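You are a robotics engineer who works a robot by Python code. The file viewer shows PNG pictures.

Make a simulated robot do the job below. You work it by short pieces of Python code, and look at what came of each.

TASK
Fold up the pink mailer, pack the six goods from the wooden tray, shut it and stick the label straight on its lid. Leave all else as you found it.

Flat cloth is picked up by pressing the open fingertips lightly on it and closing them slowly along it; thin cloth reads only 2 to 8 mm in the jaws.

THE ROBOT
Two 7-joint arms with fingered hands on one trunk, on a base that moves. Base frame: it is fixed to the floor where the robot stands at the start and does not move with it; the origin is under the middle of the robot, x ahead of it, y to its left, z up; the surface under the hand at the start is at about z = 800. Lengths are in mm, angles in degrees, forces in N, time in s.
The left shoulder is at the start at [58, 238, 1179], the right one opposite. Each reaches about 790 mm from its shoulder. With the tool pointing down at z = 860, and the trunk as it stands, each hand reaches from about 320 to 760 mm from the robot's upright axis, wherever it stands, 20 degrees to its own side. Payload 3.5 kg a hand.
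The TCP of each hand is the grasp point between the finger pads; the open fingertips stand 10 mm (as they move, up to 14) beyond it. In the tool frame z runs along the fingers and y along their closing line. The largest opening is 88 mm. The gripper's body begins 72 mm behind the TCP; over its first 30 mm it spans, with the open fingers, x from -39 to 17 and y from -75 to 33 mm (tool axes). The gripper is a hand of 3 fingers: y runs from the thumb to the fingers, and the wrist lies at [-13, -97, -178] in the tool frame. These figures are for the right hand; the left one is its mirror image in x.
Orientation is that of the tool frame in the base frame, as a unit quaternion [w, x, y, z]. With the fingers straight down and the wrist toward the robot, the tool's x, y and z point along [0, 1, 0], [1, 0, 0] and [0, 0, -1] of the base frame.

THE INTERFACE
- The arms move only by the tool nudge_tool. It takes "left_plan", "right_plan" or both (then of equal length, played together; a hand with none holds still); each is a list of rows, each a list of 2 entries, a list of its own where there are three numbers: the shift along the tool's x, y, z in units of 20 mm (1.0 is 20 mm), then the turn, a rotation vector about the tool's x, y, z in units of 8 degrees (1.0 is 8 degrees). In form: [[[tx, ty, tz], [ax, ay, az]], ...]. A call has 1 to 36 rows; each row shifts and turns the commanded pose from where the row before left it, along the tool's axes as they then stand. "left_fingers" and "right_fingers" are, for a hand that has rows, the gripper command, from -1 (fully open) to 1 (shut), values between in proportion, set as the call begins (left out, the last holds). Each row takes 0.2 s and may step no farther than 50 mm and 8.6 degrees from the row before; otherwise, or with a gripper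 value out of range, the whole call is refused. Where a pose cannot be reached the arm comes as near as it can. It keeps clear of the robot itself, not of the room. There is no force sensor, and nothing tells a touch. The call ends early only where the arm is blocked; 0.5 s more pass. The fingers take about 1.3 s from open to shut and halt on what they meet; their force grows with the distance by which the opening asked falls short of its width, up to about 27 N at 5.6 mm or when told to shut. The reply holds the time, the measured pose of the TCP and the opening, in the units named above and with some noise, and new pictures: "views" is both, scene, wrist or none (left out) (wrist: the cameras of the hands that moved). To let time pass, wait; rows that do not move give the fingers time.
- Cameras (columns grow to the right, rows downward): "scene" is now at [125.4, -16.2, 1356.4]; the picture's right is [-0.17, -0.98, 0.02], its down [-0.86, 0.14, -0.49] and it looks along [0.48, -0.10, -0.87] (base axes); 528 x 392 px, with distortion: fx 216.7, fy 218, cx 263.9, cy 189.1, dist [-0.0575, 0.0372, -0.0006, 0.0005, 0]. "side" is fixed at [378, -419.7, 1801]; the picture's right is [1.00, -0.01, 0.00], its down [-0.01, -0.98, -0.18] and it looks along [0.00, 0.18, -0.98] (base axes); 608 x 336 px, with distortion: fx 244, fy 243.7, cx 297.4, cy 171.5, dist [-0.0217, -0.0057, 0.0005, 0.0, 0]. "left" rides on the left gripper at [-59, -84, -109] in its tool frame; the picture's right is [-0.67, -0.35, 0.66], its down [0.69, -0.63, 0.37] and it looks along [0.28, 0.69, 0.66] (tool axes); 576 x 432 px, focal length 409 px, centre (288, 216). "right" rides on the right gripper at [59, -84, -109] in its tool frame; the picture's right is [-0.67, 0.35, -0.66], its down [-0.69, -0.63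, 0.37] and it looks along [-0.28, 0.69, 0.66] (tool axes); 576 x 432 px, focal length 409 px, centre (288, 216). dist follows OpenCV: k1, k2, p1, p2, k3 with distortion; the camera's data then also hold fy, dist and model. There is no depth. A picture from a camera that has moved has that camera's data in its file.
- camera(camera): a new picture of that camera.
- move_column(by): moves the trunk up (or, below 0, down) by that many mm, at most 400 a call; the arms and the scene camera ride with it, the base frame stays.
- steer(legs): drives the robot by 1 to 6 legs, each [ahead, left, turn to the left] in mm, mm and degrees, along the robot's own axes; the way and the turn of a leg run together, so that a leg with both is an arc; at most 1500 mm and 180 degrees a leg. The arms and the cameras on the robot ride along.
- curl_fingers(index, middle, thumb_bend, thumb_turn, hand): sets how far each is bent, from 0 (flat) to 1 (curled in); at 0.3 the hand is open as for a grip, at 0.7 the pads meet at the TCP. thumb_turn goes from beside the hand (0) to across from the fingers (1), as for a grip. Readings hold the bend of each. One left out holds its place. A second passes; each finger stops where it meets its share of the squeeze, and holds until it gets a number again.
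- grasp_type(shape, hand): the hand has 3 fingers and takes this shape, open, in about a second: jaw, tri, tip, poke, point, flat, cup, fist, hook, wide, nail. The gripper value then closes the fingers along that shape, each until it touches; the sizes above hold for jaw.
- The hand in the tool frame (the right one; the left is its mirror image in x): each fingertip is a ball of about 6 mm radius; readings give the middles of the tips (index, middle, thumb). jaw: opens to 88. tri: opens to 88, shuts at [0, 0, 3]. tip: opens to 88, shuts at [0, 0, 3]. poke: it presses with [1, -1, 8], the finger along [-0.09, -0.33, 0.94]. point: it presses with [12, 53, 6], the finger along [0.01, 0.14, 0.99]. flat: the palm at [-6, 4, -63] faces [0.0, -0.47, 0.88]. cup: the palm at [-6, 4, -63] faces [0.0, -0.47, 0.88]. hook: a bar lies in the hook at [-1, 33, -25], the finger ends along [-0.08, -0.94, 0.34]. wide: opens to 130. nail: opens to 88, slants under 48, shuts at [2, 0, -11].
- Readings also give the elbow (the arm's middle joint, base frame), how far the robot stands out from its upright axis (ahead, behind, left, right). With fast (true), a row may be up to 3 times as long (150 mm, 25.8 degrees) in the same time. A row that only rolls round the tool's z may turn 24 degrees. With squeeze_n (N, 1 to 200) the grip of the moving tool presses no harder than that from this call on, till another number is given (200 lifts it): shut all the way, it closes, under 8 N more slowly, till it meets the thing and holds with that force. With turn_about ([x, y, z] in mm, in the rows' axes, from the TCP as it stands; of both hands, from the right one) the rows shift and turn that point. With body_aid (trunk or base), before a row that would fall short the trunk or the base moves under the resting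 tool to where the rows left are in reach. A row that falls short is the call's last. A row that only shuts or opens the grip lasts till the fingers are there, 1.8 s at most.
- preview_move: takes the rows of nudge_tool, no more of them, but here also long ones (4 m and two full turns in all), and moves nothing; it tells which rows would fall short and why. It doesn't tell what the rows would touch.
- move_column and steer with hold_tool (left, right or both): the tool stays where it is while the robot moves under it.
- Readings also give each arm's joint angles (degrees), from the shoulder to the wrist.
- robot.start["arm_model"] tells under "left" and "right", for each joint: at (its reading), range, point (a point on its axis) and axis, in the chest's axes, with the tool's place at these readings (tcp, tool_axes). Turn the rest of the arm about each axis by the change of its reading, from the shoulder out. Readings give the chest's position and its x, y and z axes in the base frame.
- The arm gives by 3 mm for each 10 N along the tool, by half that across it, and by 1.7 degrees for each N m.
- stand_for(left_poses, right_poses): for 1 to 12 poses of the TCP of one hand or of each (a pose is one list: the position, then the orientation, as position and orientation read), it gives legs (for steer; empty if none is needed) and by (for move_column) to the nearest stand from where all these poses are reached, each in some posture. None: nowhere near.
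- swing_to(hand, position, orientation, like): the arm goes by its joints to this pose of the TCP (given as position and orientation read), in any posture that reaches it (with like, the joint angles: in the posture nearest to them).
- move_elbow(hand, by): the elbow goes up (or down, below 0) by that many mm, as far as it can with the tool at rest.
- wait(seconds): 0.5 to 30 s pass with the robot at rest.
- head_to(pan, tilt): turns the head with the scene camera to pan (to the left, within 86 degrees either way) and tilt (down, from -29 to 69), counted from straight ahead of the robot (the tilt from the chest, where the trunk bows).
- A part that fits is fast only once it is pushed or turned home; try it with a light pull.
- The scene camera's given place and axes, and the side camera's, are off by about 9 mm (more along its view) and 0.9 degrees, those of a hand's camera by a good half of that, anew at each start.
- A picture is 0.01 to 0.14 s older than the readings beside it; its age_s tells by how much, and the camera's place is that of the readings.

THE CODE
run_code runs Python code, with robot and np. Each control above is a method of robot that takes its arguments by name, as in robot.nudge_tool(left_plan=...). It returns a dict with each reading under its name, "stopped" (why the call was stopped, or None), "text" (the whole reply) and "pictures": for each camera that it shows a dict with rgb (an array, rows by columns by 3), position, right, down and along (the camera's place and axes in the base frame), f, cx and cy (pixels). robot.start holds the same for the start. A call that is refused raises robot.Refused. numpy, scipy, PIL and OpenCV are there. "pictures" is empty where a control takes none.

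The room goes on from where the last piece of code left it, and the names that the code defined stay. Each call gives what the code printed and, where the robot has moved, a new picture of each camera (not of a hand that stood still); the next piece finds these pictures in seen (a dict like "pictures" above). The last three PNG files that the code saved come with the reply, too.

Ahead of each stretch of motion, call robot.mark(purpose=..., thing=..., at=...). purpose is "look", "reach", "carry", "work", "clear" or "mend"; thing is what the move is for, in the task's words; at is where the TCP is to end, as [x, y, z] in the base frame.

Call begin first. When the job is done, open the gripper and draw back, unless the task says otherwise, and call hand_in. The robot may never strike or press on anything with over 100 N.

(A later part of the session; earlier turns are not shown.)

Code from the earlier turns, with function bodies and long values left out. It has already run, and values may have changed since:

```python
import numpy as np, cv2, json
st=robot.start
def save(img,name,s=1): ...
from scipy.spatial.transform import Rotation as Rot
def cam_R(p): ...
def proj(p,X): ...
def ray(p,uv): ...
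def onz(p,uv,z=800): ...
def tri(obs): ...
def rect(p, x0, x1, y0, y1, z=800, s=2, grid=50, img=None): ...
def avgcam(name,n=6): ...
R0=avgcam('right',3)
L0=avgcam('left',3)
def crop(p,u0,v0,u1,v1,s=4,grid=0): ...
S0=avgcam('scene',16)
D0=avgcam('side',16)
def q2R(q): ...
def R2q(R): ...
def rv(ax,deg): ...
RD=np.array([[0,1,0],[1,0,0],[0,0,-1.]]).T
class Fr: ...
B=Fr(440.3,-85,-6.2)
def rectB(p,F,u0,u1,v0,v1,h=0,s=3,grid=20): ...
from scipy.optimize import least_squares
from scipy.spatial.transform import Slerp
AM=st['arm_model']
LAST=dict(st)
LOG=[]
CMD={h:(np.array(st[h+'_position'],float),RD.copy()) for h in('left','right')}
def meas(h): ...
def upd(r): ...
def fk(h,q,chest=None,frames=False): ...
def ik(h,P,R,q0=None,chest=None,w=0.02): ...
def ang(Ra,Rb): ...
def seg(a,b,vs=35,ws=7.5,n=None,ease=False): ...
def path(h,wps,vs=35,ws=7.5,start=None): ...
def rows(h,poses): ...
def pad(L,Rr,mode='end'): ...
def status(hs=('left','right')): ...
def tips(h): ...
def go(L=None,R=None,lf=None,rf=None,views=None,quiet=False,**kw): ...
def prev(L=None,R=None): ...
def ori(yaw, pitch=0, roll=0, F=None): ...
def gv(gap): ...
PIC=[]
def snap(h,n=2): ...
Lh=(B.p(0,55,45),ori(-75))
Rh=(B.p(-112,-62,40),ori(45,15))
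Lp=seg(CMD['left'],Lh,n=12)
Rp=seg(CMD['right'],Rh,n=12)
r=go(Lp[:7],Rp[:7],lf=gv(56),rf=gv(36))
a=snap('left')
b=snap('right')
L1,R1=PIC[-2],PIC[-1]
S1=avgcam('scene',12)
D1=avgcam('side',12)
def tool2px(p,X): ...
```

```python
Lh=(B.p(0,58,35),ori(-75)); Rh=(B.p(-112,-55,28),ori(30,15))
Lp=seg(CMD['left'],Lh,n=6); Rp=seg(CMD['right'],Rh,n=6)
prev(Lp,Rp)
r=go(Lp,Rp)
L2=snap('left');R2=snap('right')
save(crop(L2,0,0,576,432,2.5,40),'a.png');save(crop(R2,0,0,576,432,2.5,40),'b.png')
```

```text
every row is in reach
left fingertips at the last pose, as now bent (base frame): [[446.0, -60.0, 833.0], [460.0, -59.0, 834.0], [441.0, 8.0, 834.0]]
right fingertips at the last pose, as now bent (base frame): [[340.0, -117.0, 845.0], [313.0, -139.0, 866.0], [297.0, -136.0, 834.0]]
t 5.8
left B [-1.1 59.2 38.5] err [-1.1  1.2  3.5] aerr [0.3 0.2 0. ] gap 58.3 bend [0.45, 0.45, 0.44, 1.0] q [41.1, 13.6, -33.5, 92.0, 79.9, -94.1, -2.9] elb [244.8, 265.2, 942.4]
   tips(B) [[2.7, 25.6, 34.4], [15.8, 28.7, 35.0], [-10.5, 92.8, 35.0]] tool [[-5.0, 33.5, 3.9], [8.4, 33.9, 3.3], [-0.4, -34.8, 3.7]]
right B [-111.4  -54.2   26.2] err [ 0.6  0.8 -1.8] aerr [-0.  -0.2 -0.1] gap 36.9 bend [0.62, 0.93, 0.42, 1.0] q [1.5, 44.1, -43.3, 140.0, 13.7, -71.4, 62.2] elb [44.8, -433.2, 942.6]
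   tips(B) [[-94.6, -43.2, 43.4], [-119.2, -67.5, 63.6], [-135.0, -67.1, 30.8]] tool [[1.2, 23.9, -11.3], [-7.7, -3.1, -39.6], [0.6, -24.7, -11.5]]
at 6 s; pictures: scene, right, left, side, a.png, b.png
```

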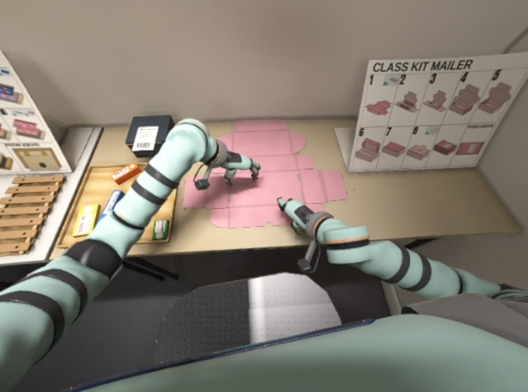

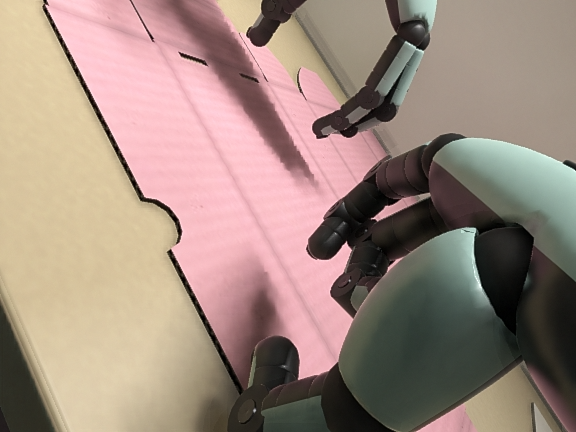

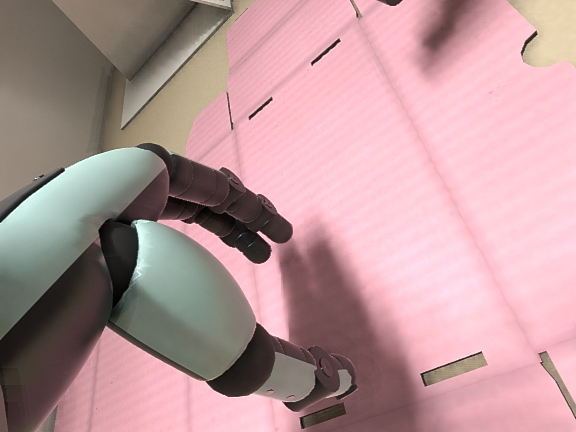

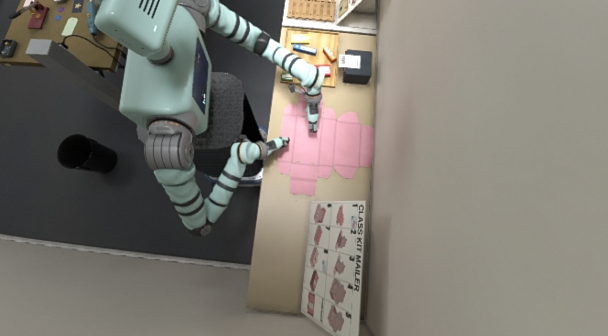

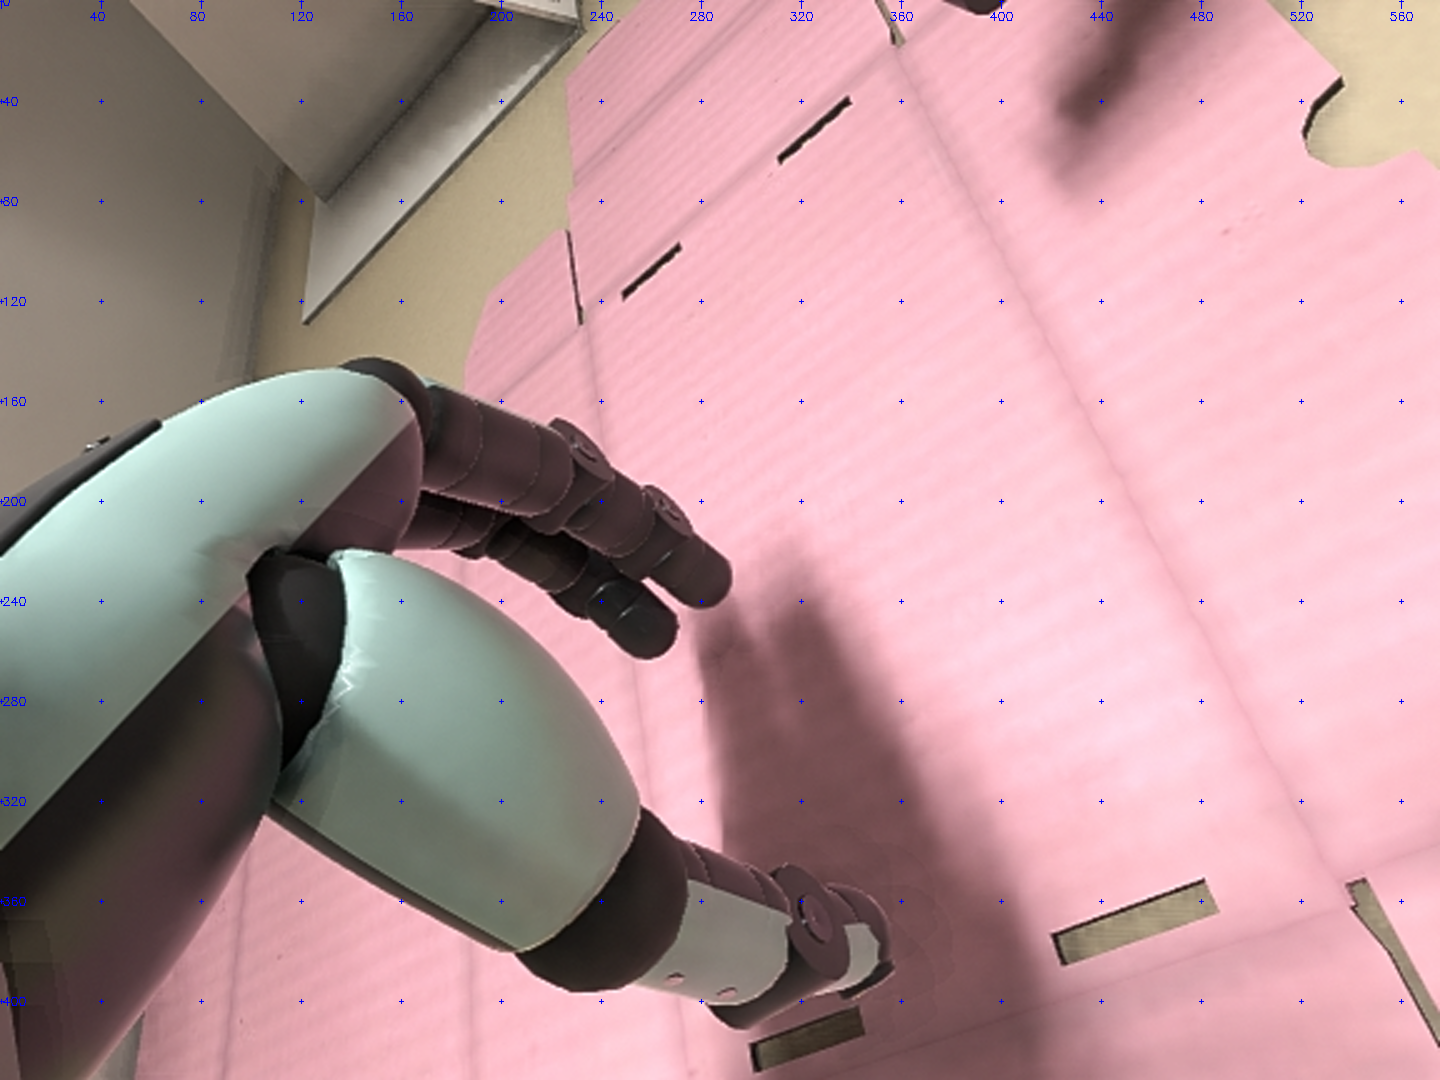

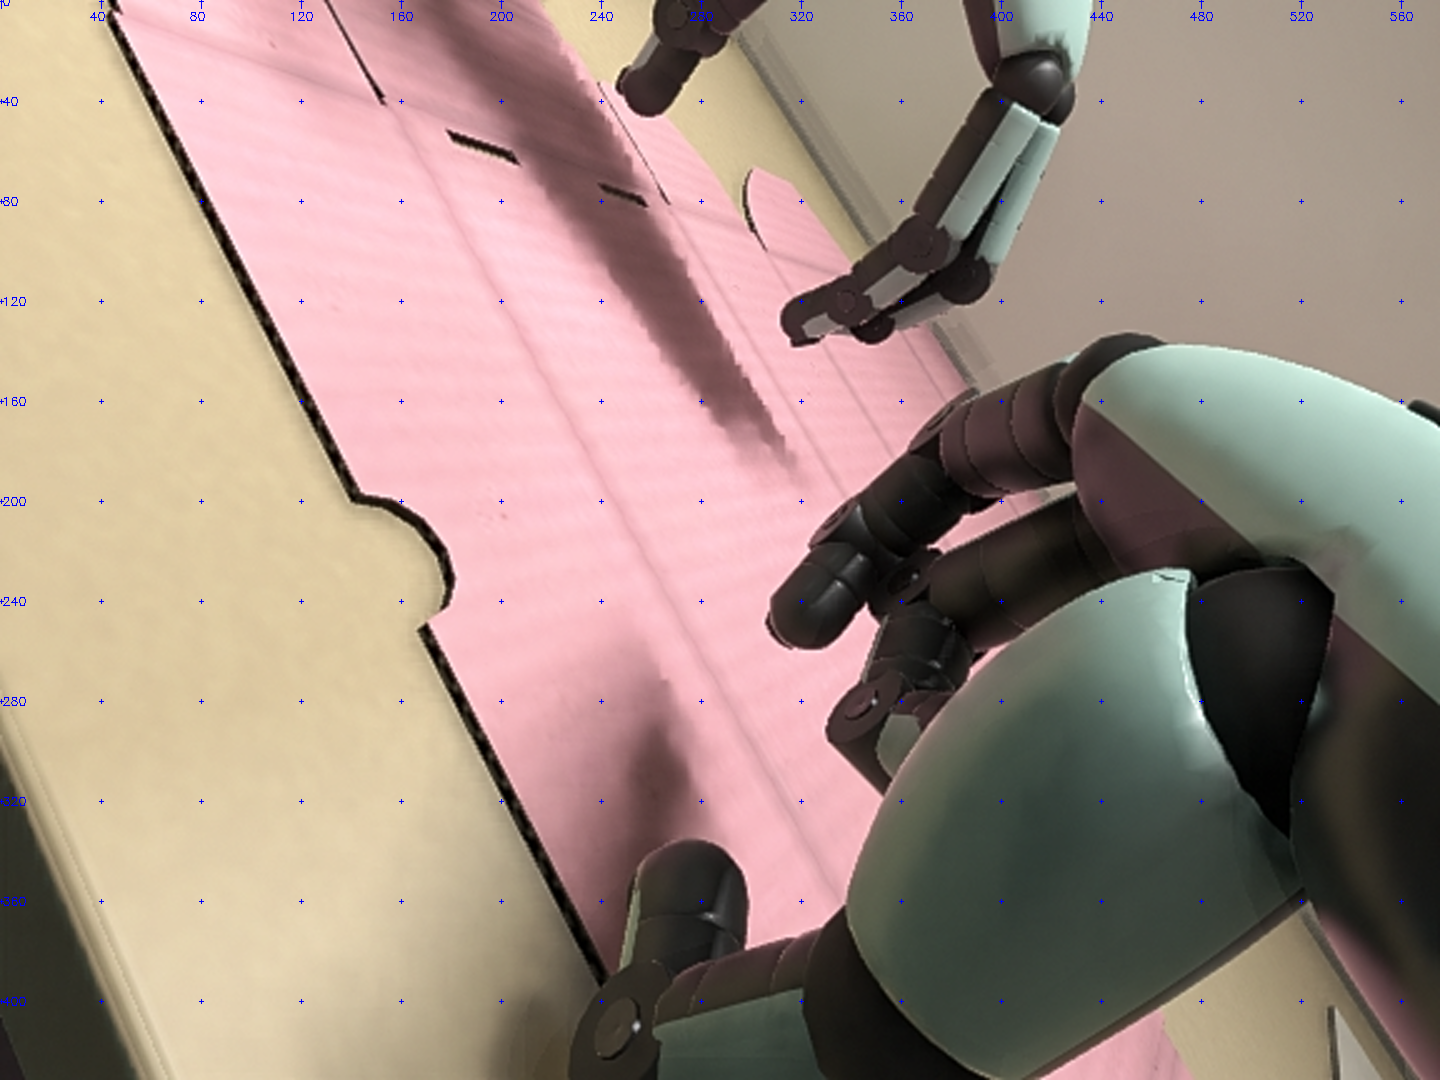

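```python
def corr(p,c):
    # apply a mount correction c=(dx,dy,dz mm in camera axes, rx,ry,rz deg in camera axes)
    q=dict(p); C=cam_R(p).T; U,_,Vt=np.linalg.svd(C); C=U@Vt
    q['position']=np.array(p['position'])+C@np.array(c[:3]); C2=C@Rot.from_rotvec(np.radians(c[3:6])).as_matrix()
    q['right'],q['down'],q['along']=C2.T; return q
D=dict(u1=20,u2=42,v1=99.5,v2=105,nv=12,fu=117,wu2=199,wu1=163,wv=149,ev=158,eu=96,cu=110,cv=133,iv=236,iu=47,ov=170,ou=55)
k25=lambda x,y:(x/2.5-.5,y/2.5-.5); k2=lambda x,y:(x/2-.5,y/2-.5)
OB=[]
def add(p,k,lst):
    for (x,y),u,v in lst: OB.append((p,k(x,y),u,v))
add(L2,k25,[((1051,934),'-u1','v1'),((1204,878),'-u2','v1'),((1219,911),'-u2','v2'),((1063,966),'-u1','v2'),((749,1044),'u2','v1'),((857,1007),'u1','v1'),((864,1034),'u1','v2'),((756,1073),'u2','v2'),
 ((777,158),'-u1','-v2'),((848,96),'-u2','-v2'),((781,165),'-u1','-v1'),((852,103),'-u2','-v1'),((621,294),'u2','-v2'),((679,243),'u1','-v2'),((624,301),'u2','-v1'),((682,249),'u1','-v1'),((1340,75),'-fu','-nv'),((1417,151),'-fu','nv')])
add(R2,k25,[((447,129),'-u2','v2'),((513,153),'-u1','v2'),((451,139),'-u2','v1'),((519,165),'-u1','v1'),((600,183),'u1','v2'),((645,198),'u2','v2'),((648,207),'u2','v1'),((359,494),'-fu','nv'),((428,623),'-fu','-nv')])
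add(R1,k2,[((354,517),'-u2','-v1'),((424,494),'-u1','-v1'),((432,509),'-u1','-v2'),((361,534),'-u2','-v2'),((509,465),'u1','-v1'),((555,450),'u2','-v1'),((561,462),'u2','-v2'),((515,478),'u1','-v2'),((95,817),'-cu','-cv')])
add(L1,k2,[((833,622),'u2','v1'),((912,637),'u1','v1'),((910,653),'u1','v2'),((832,637),'u2','v2'),((1053,667),'-u1','v1'),((1052,684),'-u1','v2'),((945,68),'u2','-v2'),((1017,49),'u1','-v2'),((1015,58),'u1','-v1'),((945,78),'u2','-v1'),((700,68),'wu1','-wv'),((641,87),'wu2','-wv')])
add(L0,lambda u,v:proj(L0,B.p(u,v,2))[0],[((198.3,147.3),'wu2','wv'),((163,147.3),'wu1','wv'),((97.3,155.3),'eu','ev'),((111,130.7),'cu','cv'),((49,231.3),'iu','iv'),((56.3,168),'ou','ov')])
add(R0,lambda u,v:proj(R0,B.p(u,v,2))[0],[((201.3,-153.7),'wu2','-wv'),((162.7,-153.7),'wu1','-wv'),((94.7,-162.3),'eu','-ev'),((109.3,-137),'cu','-cv'),((44,-243),'iu','-iv'),((51.3,-176.3),'ou','-ov')])
TIPOB=[(L2,L2['tips'][0],k25(702,578)),(L2,L2['tips'][1],k25(647,627)),(R2,R2['tips'][0],k25(809,609)),(R2,R2['tips'][2],k25(691,895)),
       (R2,None,k25(807,316),L2['tool'][0]+L2['tool'][1]@L2['tips'][0]),(R2,None,k25(648,90),L2['tool'][0]+L2['tool'][1]@L2['tips'][2])]
keys=list(D)
def resid(x,show=False):
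    c={'left':x[:6],'right':x[6:12]}; F=Fr(x[12],x[13],x[14],x[15]); d=dict(zip(keys,x[16:])); out=[]
    for p,uv,u,v in OB:
        e=proj(corr(p,c[p['hand']]),F.p(eval(u,{},d),eval(v,{},d),0))[0]-uv; out+=list(e/1.0)
        if show and np.abs(e).max()>2: print(p['hand'],u,v,e.round(1))
    for t in TIPOB:
        p=t[0]; X=t[3] if t[1] is None else p['tool'][0]+p['tool'][1]@t[1]
        e=proj(corr(p,c[p['hand']]),X)[0]-t[2]; out+=list(e/2.5)
        if show: print('tip',e.round(1))
    out+=list(x[:12]/np.tile([3,3,3,.4,.4,.4],2))
    return np.array(out)
x0=np.r_[np.zeros(12),440.3,-85,-6.2,802,[D[k] for k in keys]]
s=least_squares(resid,x0,loss='soft_l1'); resid(s.x,True); print(s.x[:16].round(2),dict(zip(keys,s.x[16:].round(1))),np.sqrt(np.mean(s.fun**2)))
print(np.sqrt(np.diag(np.linalg.inv(s.jac.T@s.jac)))[:16].round(2))
CAL={'left':s.x[:6],'right':s.x[6:12]}; X0=s.x.copy()
```

```text
tip [ 0.  -1.1]
tip [ 1.  -1.6]
tip [ 0.7 -1.7]
tip [-0.5 -0.7]
tip [-2.2  0.2]
tip [-1.6 -2. ]
[ 4.3000e-01 -1.0300e+00 -9.0600e+00 -2.1000e-01  2.9000e-01 -1.0000e-02
 -2.6000e+00 -3.0300e+00  7.4800e+00 -4.0000e-01 -4.0000e-02 -5.2000e-01
  4.3433e+02 -9.0800e+01 -6.0800e+00  8.0118e+02] {'u1': np.float64(18.0), 'u2': np.float64(41.6), 'v1': np.float64(99.3), 'v2': np.float64(103.6), 'nv': np.float64(11.3), 'fu': np.float64(117.4), 'wu2': np.float64(201.0), 'wu1': np.float64(164.5), 'wv': np.float64(148.6), 'ev': np.float64(157.1), 'eu': np.float64(98.1), 'cu': np.float64(113.1), 'cv': np.float64(132.2), 'iv': np.float64(235.0), 'iu': np.float64(49.4), 'ov': np.float64(170.4), 'ou': np.float64(56.4)} 0.7411899066778469
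[0.75 1.06 0.96 0.19 0.17 0.11 0.8  0.89 1.1  0.23 0.21 0.19 0.53 0.4
 0.1  0.7 ]
at 6 s; pictures: none, as the robot has not moved
```

```python
B=Fr(X0[12],X0[13],X0[14],800)
def C(p):
    n=p.get('hand') or p.get('name'); return corr(p,CAL[n]) if n in CAL else p
ims=[rectB(C(p),B,-140,300,-270,270,1.3,3,grid=0) for p in(L0,R0,L1,R1,L2,R2)]
def pinkmask(im):
    im=im.astype(float); return (im[...,0]-im[...,1]>22)&(im[...,2]-im[...,1]>2)&(im[...,0]>120)
acc=np.zeros(ims[0].shape);w=np.zeros(ims[0].shape[:2])
for im in ims:
    g=im.astype(float); ok=(g.sum(2)>330)&(g[...,0]>g[...,1]); acc+=g*ok[...,None]; w+=ok
mos=(acc/np.maximum(w,1)[...,None]).astype(np.uint8)
for x in range(-140,300,20):
    r=(300-x)*3; cv2.putText(mos,str(x),(2,r+4),0,0.4,(0,0,255),1)
    for y in range(-260,270,20): cv2.drawMarker(mos,((270-y)*3,r),(0,0,255),cv2.MARKER_CROSS,5,1)
for y in range(-260,270,20): cv2.putText(mos,str(y),((270-y)*3-14,12),0,0.4,(0,0,255),1)
save(mos,'a.png')
S2=avgcam('scene',12); D2=avgcam('side',12)
save(np.hstack([crop(S2,50,105,190,255,6),crop(D2,270,10,385,160,6)]),'c.png')
```

```text
at 6 s; pictures: a.png, c.png
```

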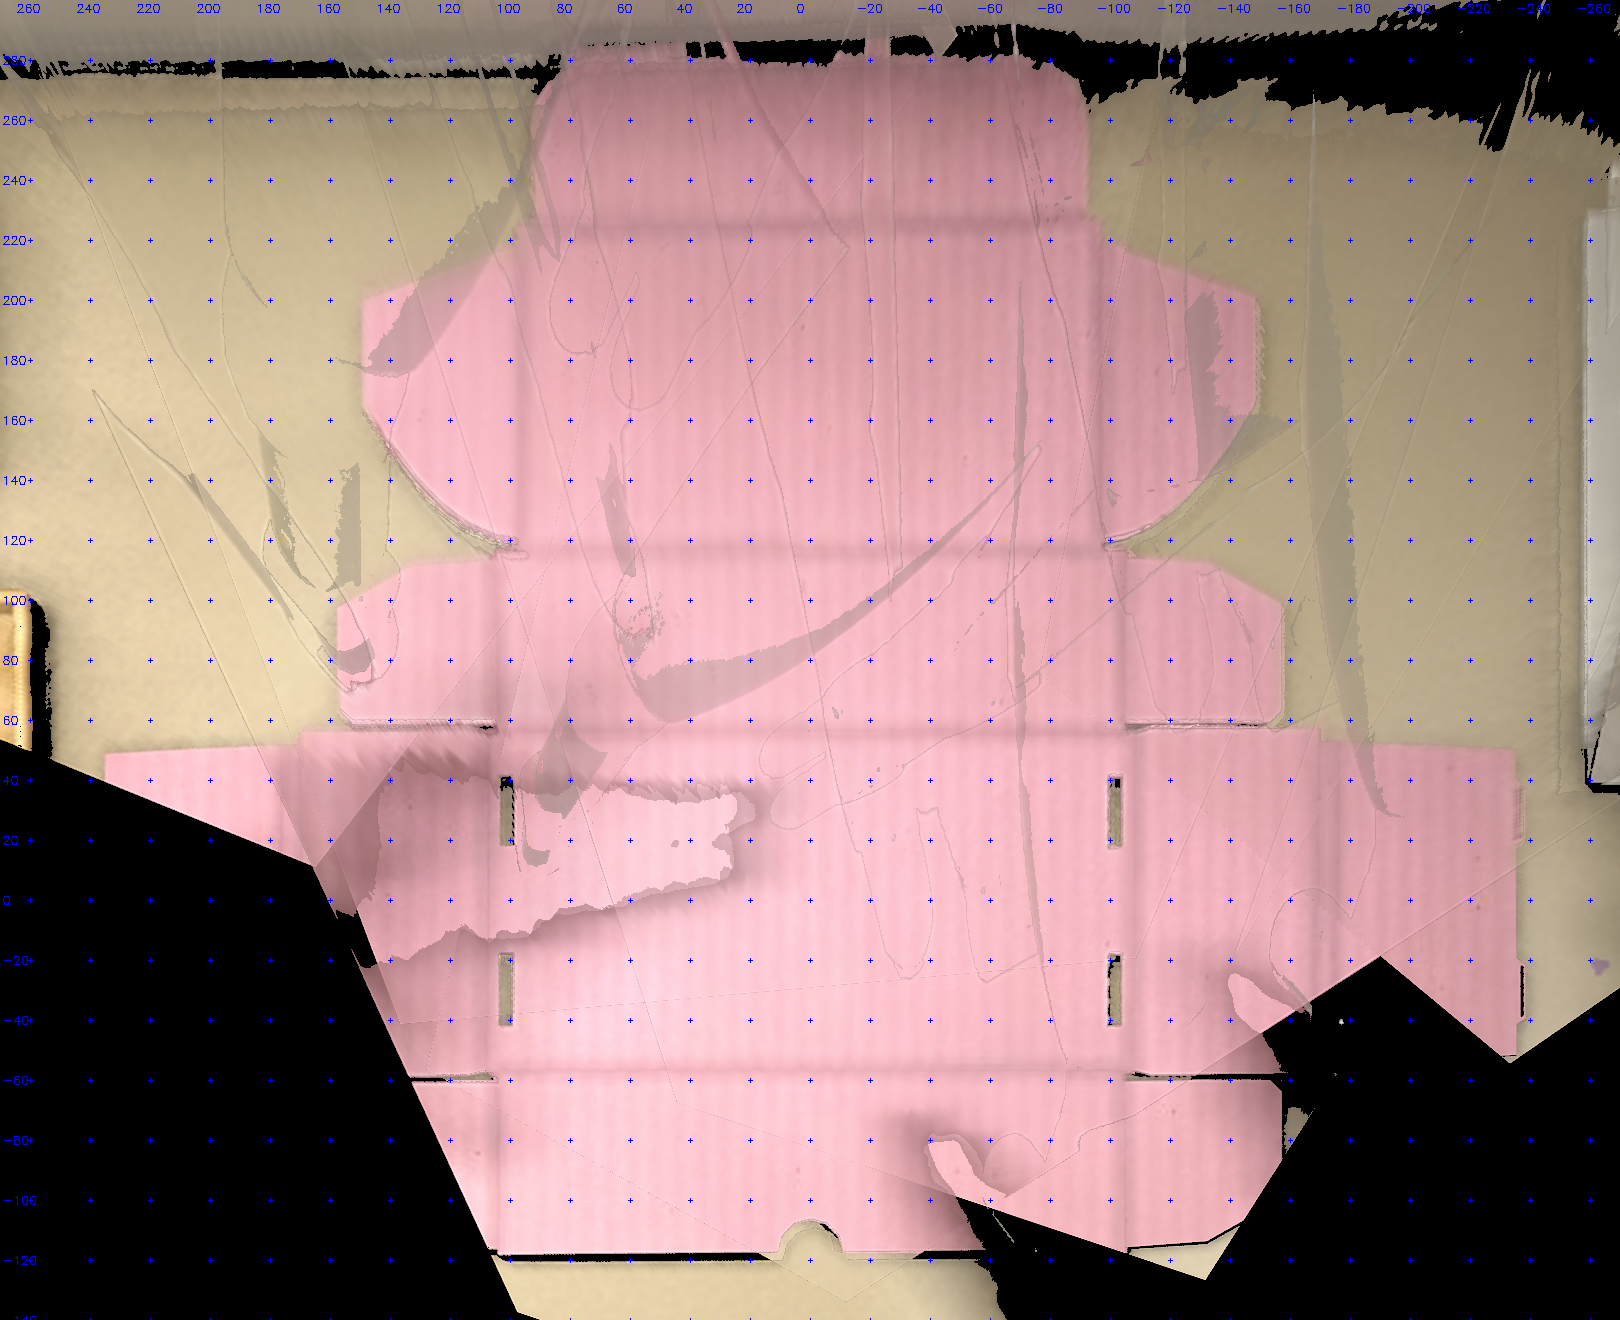

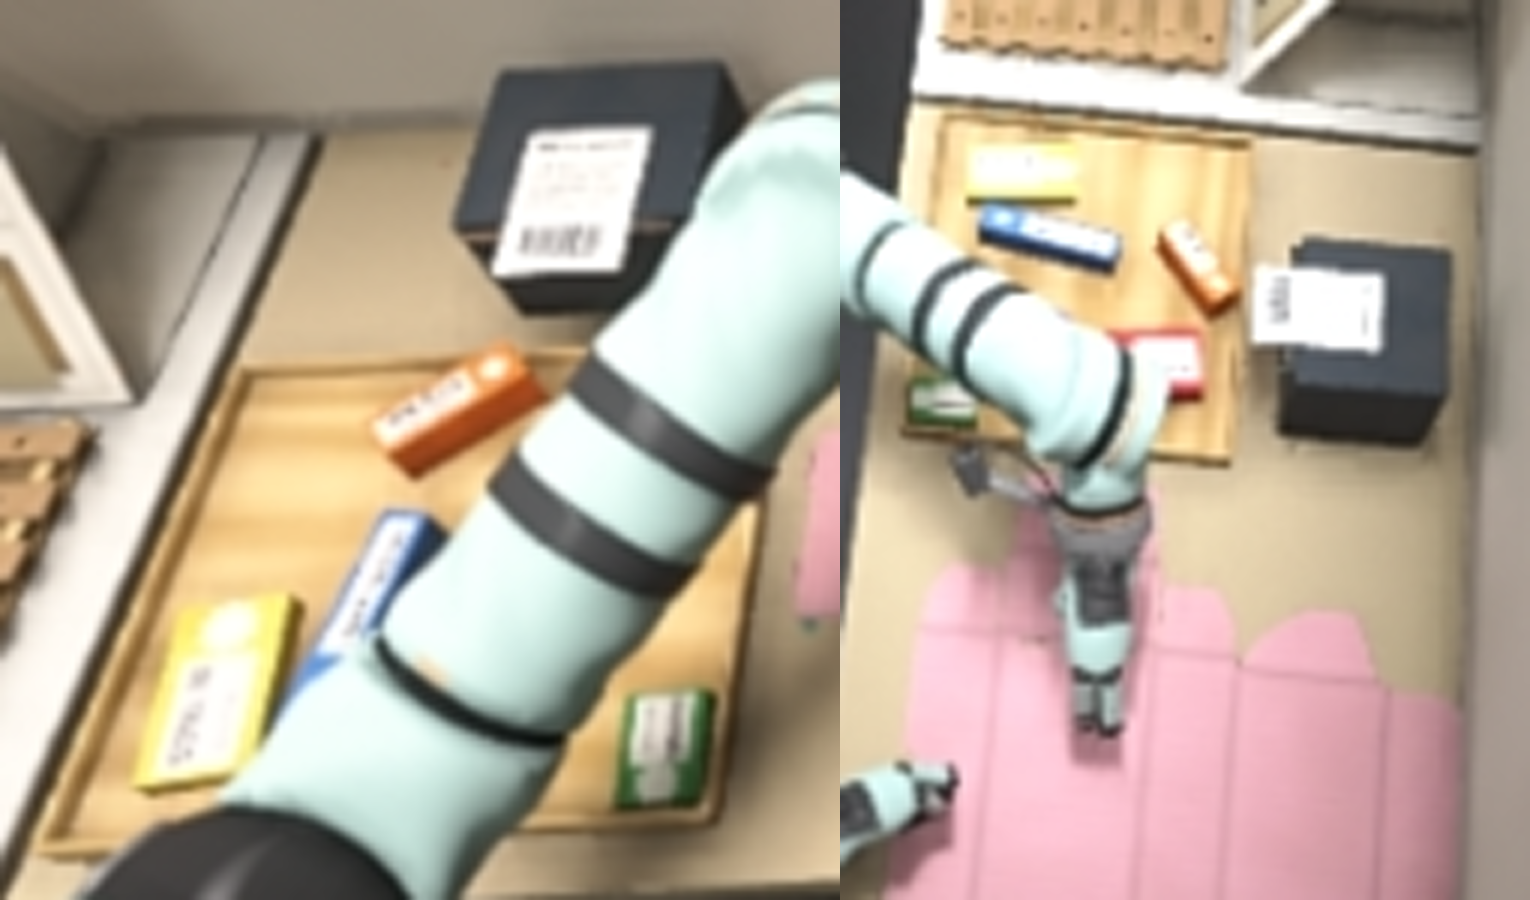

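```python
Bold=Fr(440.3,-85,-6.2); Bs=Fr(420,-95,-6.0)
fs=[((482,736),56.5,107.3),((477,1076),-56.5,107.3),((1135,735),56.5,-107.3),((1135,1076),-56.5,-107.3),((515,549),117,97),((1099,550),117,-97),((101,749),49.4,235),((97,1060),-49.4,235),((1524,752),49.4,-235),((1517,1061),-49.4,-235),((358,294),201,148.6),((1260,294),201,-148.6),((810,1226),-106.4,0),((810,221),225.5,0)]
fd=[((485,722),56.5,107.3),((482,1059),-56.5,107.3),((1131,726),56.5,-107.3),((1128,1062),-56.5,-107.3),((524,543),117,97),((1099,545),117,-97),((108,745),49.4,235),((107,1046),-49.4,235),((364,292),201,148.6),((1256,292),201,-148.6),((800,1212),-106.4,0),((813,213),225.5,0)]
OS=[(proj(S0,Bold.p(300-r/3,270-c/3,2))[0],B.p(u,v,1.3)) for (c,r),u,v in fs]
OD=[(proj(D0,Bs.p(300-r/3,270-c/3,2))[0],B.p(u,v,1.3)) for (c,r),u,v in fd]
k6s=lambda x,y:(50+x/6-.5,105+y/6-.5); k6d=lambda x,y:(270+(x-840)/6-.5,10+y/6-.5)
shared=[(k6s(531,128),k6d(1384,273)),(k6s(652,126),k6d(1382,351)),(k6s(493,274),k6d(1256,267)),(k6s(621,270),k6d(1254,344)),(k6s(499,67),k6d(1451,251)),(k6s(723,61),k6d(1448,399)),((368.3,60.0),(365.3,200.5))]
def rs(x):
    a=corr(S0,x[:6]);b=corr(D0,x[6:12]);o=[]
    for uv,X in OS:o+=list((proj(a,X)[0]-uv)/.5)
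    for uv,X in OD:o+=list((proj(b,X)[0]-uv)/.5)
    for ua,ub in shared:
        X,e=tri([(a,ua),(b,ub)]); o+=list((proj(a,X)[0]-ua)/.5)+list((proj(b,X)[0]-ub)/.5)
    return np.r_[o,x/np.tile([5,5,8,.6,.6,.6],2)]
s=least_squares(rs,np.zeros(12),loss='soft_l1'); print(s.x.round(2),np.sqrt(np.mean(s.fun**2)))
CAL['scene']=s.x[:6];CAL['side']=s.x[6:]
for p in(S0,S1,S2):p['name']='scene'
for p in(D0,D1,D2):p['name']='side'
_avg=avgcam
def avgcam(name,n=6):
    p=_avg(name,n); p['name']=name; return p
for ua,ub in shared:
    X,e=tri([(C(S0),ua),(C(D0),ub)]); print(X.round(1),B.inv(X).round(1),e)
def ontool(p,uv,x):
    P,R=p['tool']; q=C(p); o=R.T@(q['position']-P); v=R.T@ray(q,uv)[0]; return o+v*(x-o[0])/v[0]
for x in(7,8,9): print('thumb IP',ontool(R1,(246,411),x).round(1),'index DIP',ontool(R2,k25(836,521),x).round(1),'PIP',ontool(R2,k25(937,418),x+1).round(1))
print('ball',ontool(R2,k25(691,895),.6))
save(crop(R2,230,0,440,150,7,20),'a.png')
```

```text
[ 7.37  1.31  5.22 -0.16 -0.03 -0.07  3.71 -2.45  1.07  0.05  0.48 -0.2 ] 0.4890245358995954
[664.8 260.4 877.6] [191.9 373.6  77.6] [array([-0.3, -0.1]), array([-0. ,  0.2])]
[660.9 201.7 873. ] [194.3 314.9  73. ] [array([-0.2, -0.1]), array([-0. ,  0.1])]
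[574.6 269.1 873.3] [101.4 372.8  73.3] [array([-0., -0.]), array([-0.,  0.])]
[571.6 211.3 868. ] [104.4 315.   68. ] [array([0.1, 0. ]), array([ 0. , -0.1])]
[716.  282.8 874. ] [240.4 401.4  74. ] [array([0.2, 0.1]), array([ 0. , -0.1])]
[707.3 168.5 868.3] [244.  286.8  68.3] [array([0.2, 0.1]), array([ 0.1, -0.2])]
[ 595.2 -368.8 1060.5] [ 189.4 -259.4  260.5] [array([0.3, 0.2]), array([ 0.2, -0.2])]
thumb IP [  7.  -42.9 -16.6] index DIP [  7.   33.5 -17.7] PIP [  8.   47.6 -33.4]
thumb IP [  8.  -43.6 -18.3] index DIP [  8.   31.4 -19.3] PIP [  9.   45.2 -34.8]
thumb IP [  9.  -44.2 -19.9] index DIP [  9.   29.3 -21. ] PIP [ 10.   42.8 -36.2]
ball [  0.6        -24.99542026 -11.90729141]
at 6 s; pictures: a.png
```

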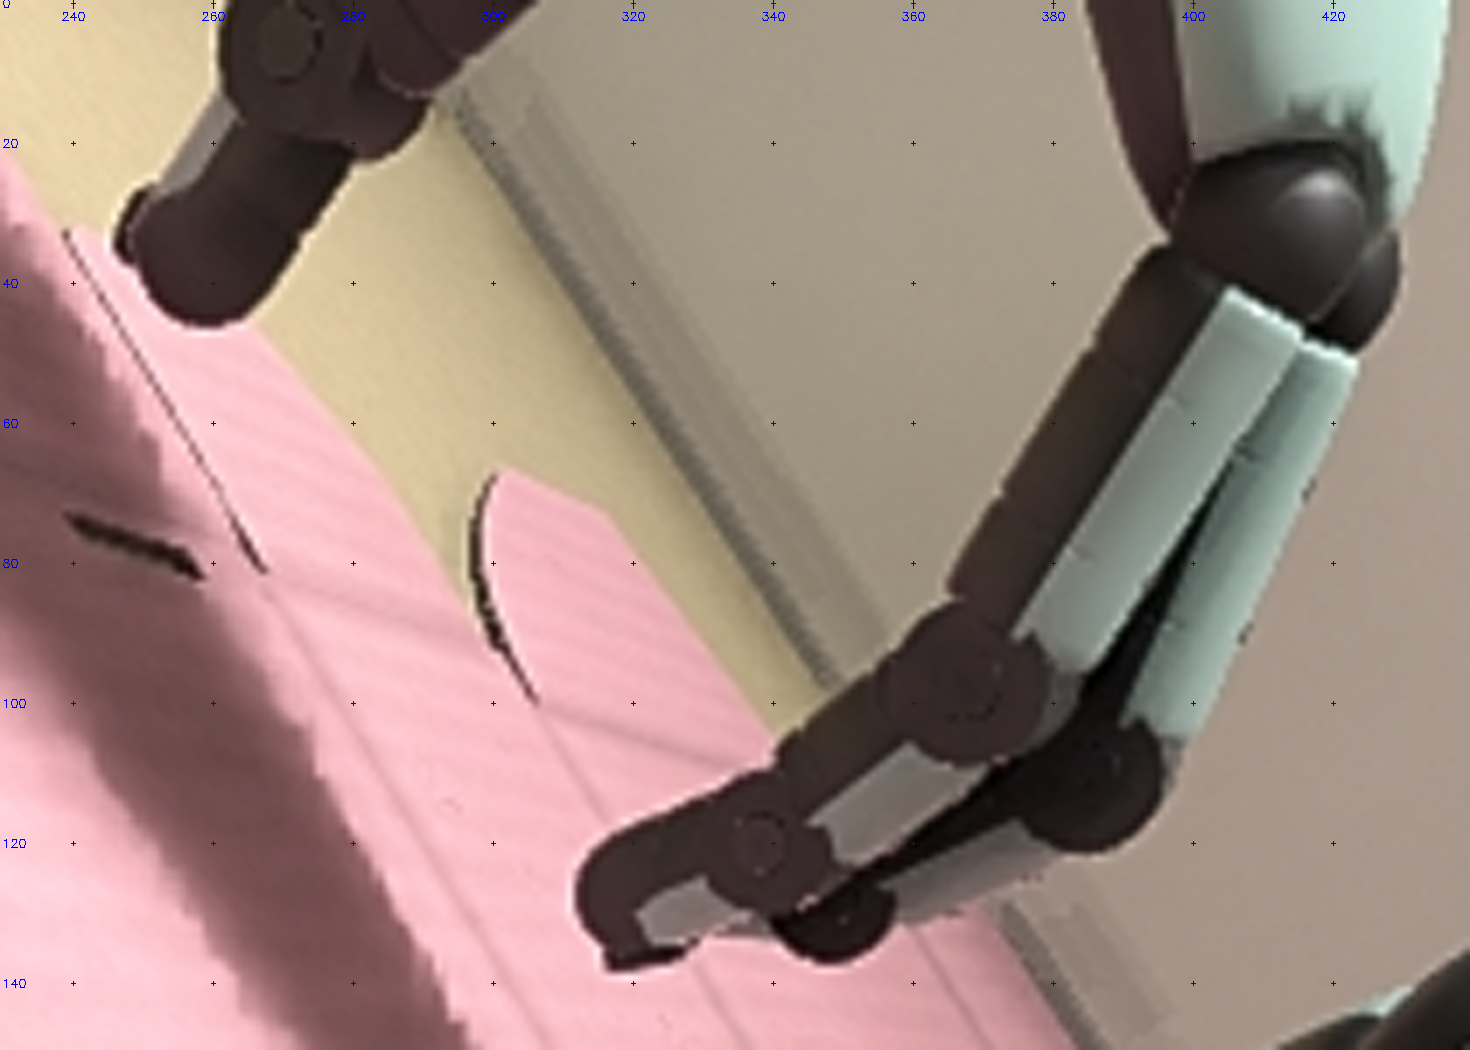

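```python
def at(tip,X,R): return (B.p(X)-R@np.array(tip),R)
TH=np.array([0.6,-24.7,-11.5])
robot.mark(purpose='reach',thing='pink mailer: hold the floor, thumb nail to the edge of the front wall',at=list(at(TH,(-126,-62,7.5),ori(30,7))[0]))
Rr=ori(30,7)
Lp=seg(CMD['left'],(B.p(5,52,9),ori(-78)),n=5,ease=True)
Rp=seg(CMD['right'],at(TH,(-127,-62,11),Rr),n=5,ease=True)
r=go(Lp,Rp)
save(crop(r['pictures']['right'] if r['pictures'] else avgcam('right',1),160,280,400,432,5,20),'a.png')
```

```text
t 7.3
left B [ 4.3 53.8 12.8] err [-0.7  1.8  3.8] aerr [-0.2 -0.   0.2] gap 57.6 bend [0.45, 0.45, 0.44, 1.0] q [40.8, 12.1, -35.6, 86.8, 78.6, -88.9, -10.1] elb [243.0, 261.0, 942.7]
   tips(B) [[6.5, 19.9, 9.0], [20.3, 23.8, 10.0], [-3.4, 87.7, 9.0]] tool [[-5.0, 33.5, 3.9], [9.3, 32.6, 2.9], [-0.4, -34.8, 3.7]]
right B [-106.5  -47.3    3.2] err [-2.3  2.3  0.6] aerr [-0.1 -0.1  0.2] gap 36.9 bend [0.62, 0.93, 0.42, 1.0] q [5.7, 42.4, -43.9, 135.9, 24.1, -78.2, 61.7] elb [63.0, -427.5, 935.8]
   tips(B) [[-87.8, -35.0, 17.3], [-109.5, -57.8, 42.1], [-129.2, -59.8, 11.6]] tool [[1.2, 23.9, -11.3], [-7.7, -3.1, -39.6], [0.6, -24.7, -11.5]]
at 7 s; pictures: scene, right, left, side, a.png
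```

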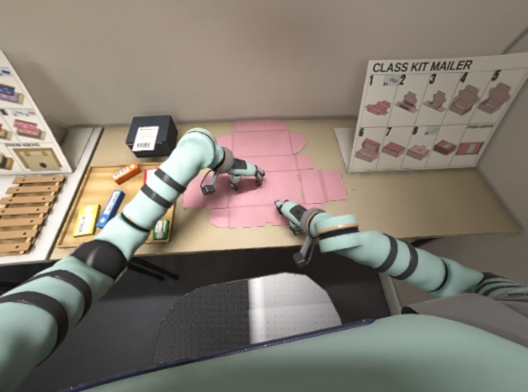

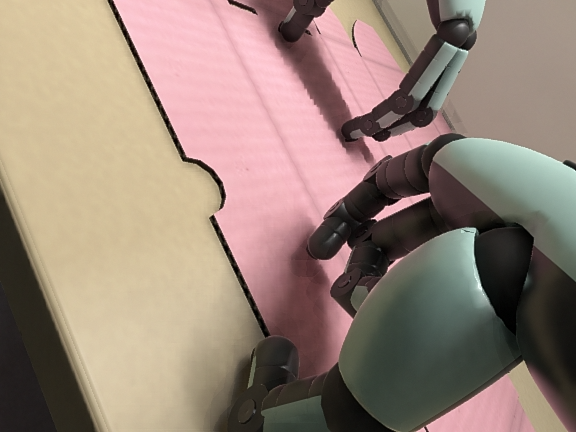

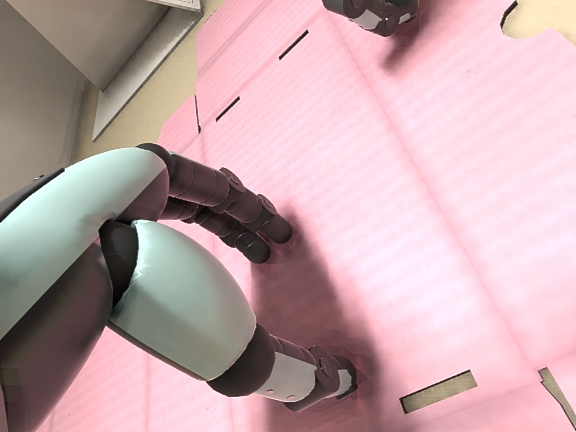

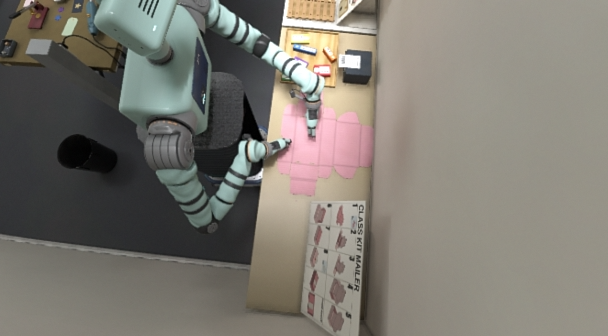

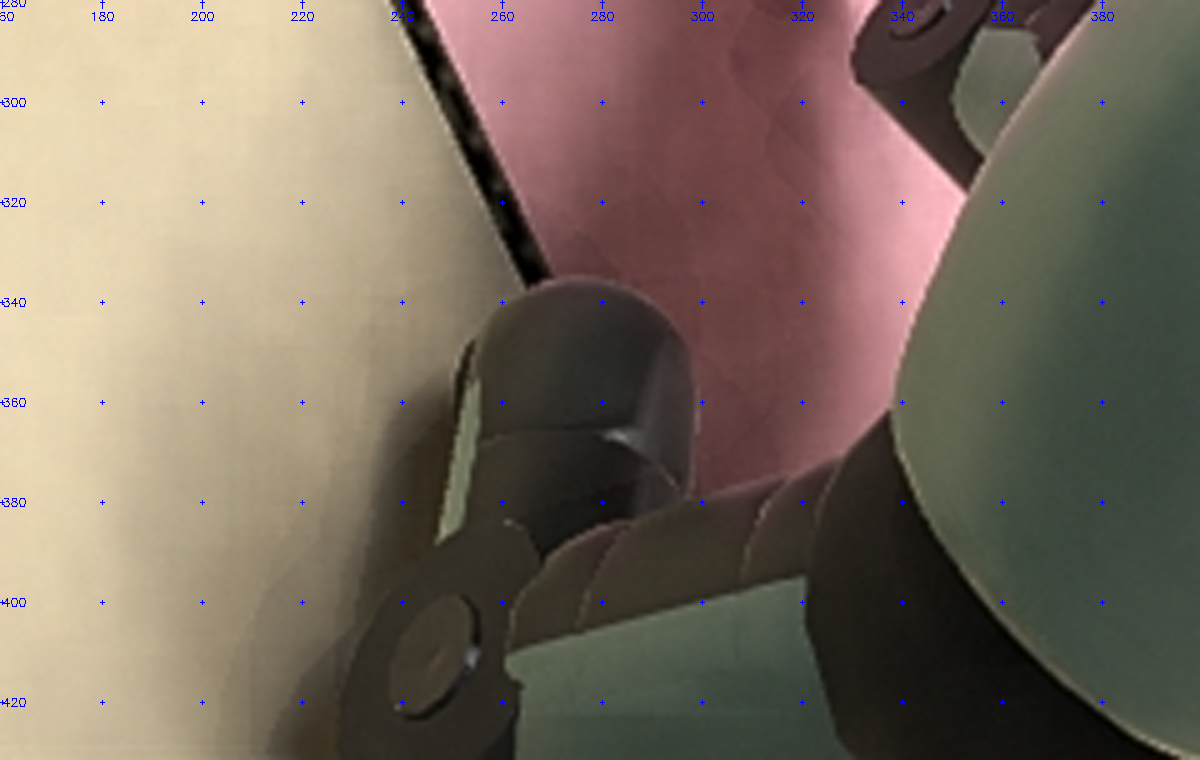

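```python
def sh(h,d,R=None): return (CMD[h][0]+B.R@np.array(d,float),CMD[h][1] if R is None else R)
robot.mark(purpose='work',thing='pink mailer: hold the floor, get the nail under the front wall',at=list(sh('right',(8,4,-5))[0]))
r=go(seg(CMD['left'],sh('left',(0,0,-5)),n=2),seg(CMD['right'],sh('right',(2,1,-5.5)),n=2))
R3=snap('right');L3=snap('left')
save(crop(R3,160,280,400,432,5,20),'a.png')
q=C(R3); print(B.inv(onz(q,[(244,280),(262,320),(238,280),(256,320)],801.3)))
```

```text
t 8.2
left B [ 3.6 53.1 12.5] err [-1.4  1.1  8.5] aerr [-0.2 -0.1  0.2] gap 54.7 bend [0.44, 0.45, 0.46, 1.0] q [40.7, 12.0, -35.7, 86.7, 78.4, -88.5, -10.5] elb [243.0, 261.0, 942.7]
   tips(B) [[6.5, 18.8, 8.7], [19.5, 23.2, 9.8], [-2.7, 87.5, 10.9]] tool [[-4.4, 34.1, 3.9], [9.3, 32.6, 2.9], [1.1, -35.0, 1.5]]
right B [-104.   -46.1   -3. ] err [-1.8  2.5 -0.1] aerr [-0.1 -0.1  0.2] gap 36.9 bend [0.62, 0.93, 0.42, 1.0] q [5.9, 42.2, -44.1, 134.4, 23.5, -76.8, 61.3] elb [68.1, -424.8, 940.1]
   tips(B) [[-85.3, -33.8, 11.1], [-107.0, -56.7, 35.9], [-126.7, -58.6, 5.4]] tool [[1.2, 23.9, -11.3], [-7.7, -3.1, -39.6], [0.6, -24.7, -11.5]]
[[-119.64935838  -36.3133836     1.3       ]
 [-119.86965729  -49.75968737    1.3       ]
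 [-121.99780071  -35.58119135    1.3       ]
 [-122.1792072   -48.85253991    1.3       ]]
at 8 s; pictures: scene, right, side, a.png
```

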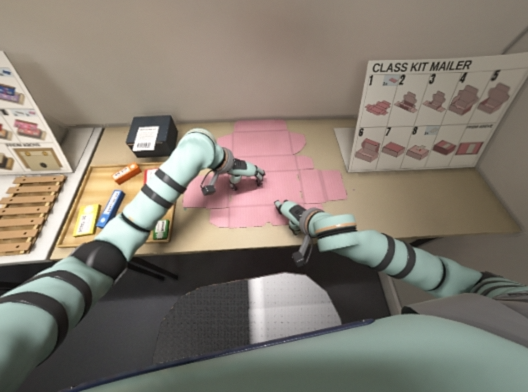

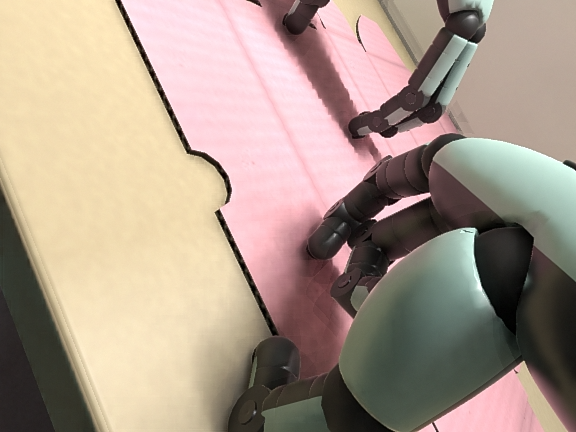

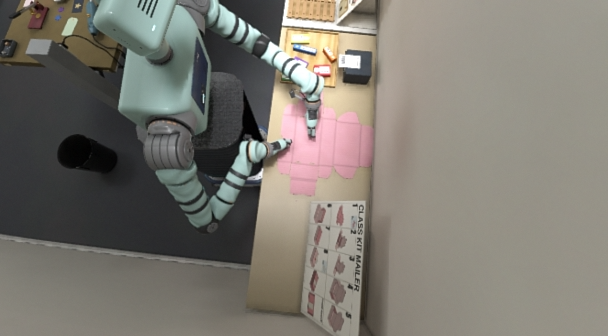

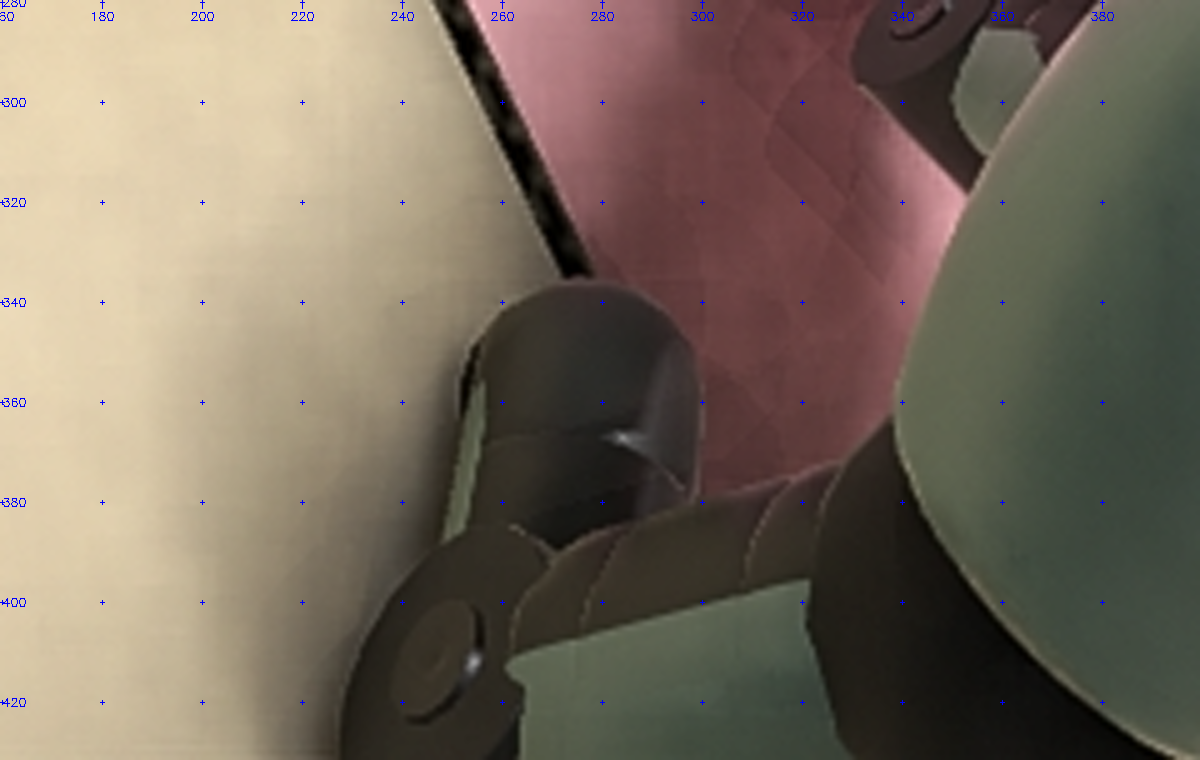

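```python
r=go(None,seg(CMD['right'],sh('right',(9,1,-0.8)),n=4))
R4=snap('right')
save(crop(R4,160,280,400,432,5,20),'a.png')
```

```text
t 9.5
right B [-97.6 -48.   -1.4] err [-4.3 -0.4  2.3] aerr [-0.2  0.1  0.2] gap 37.9 bend [0.62, 0.93, 0.39, 1.0] q [7.2, 41.9, -43.6, 133.5, 25.3, -77.3, 61.1] elb [76.8, -425.6, 936.5]
   tips(B) [[-78.8, -35.7, 12.6], [-100.5, -58.5, 37.6], [-124.0, -60.9, 6.5]] tool [[1.2, 23.9, -11.3], [-7.7, -3.1, -39.6], [2.1, -28.2, -11.3]]
at 9 s; pictures: scene, right, side, a.png
```

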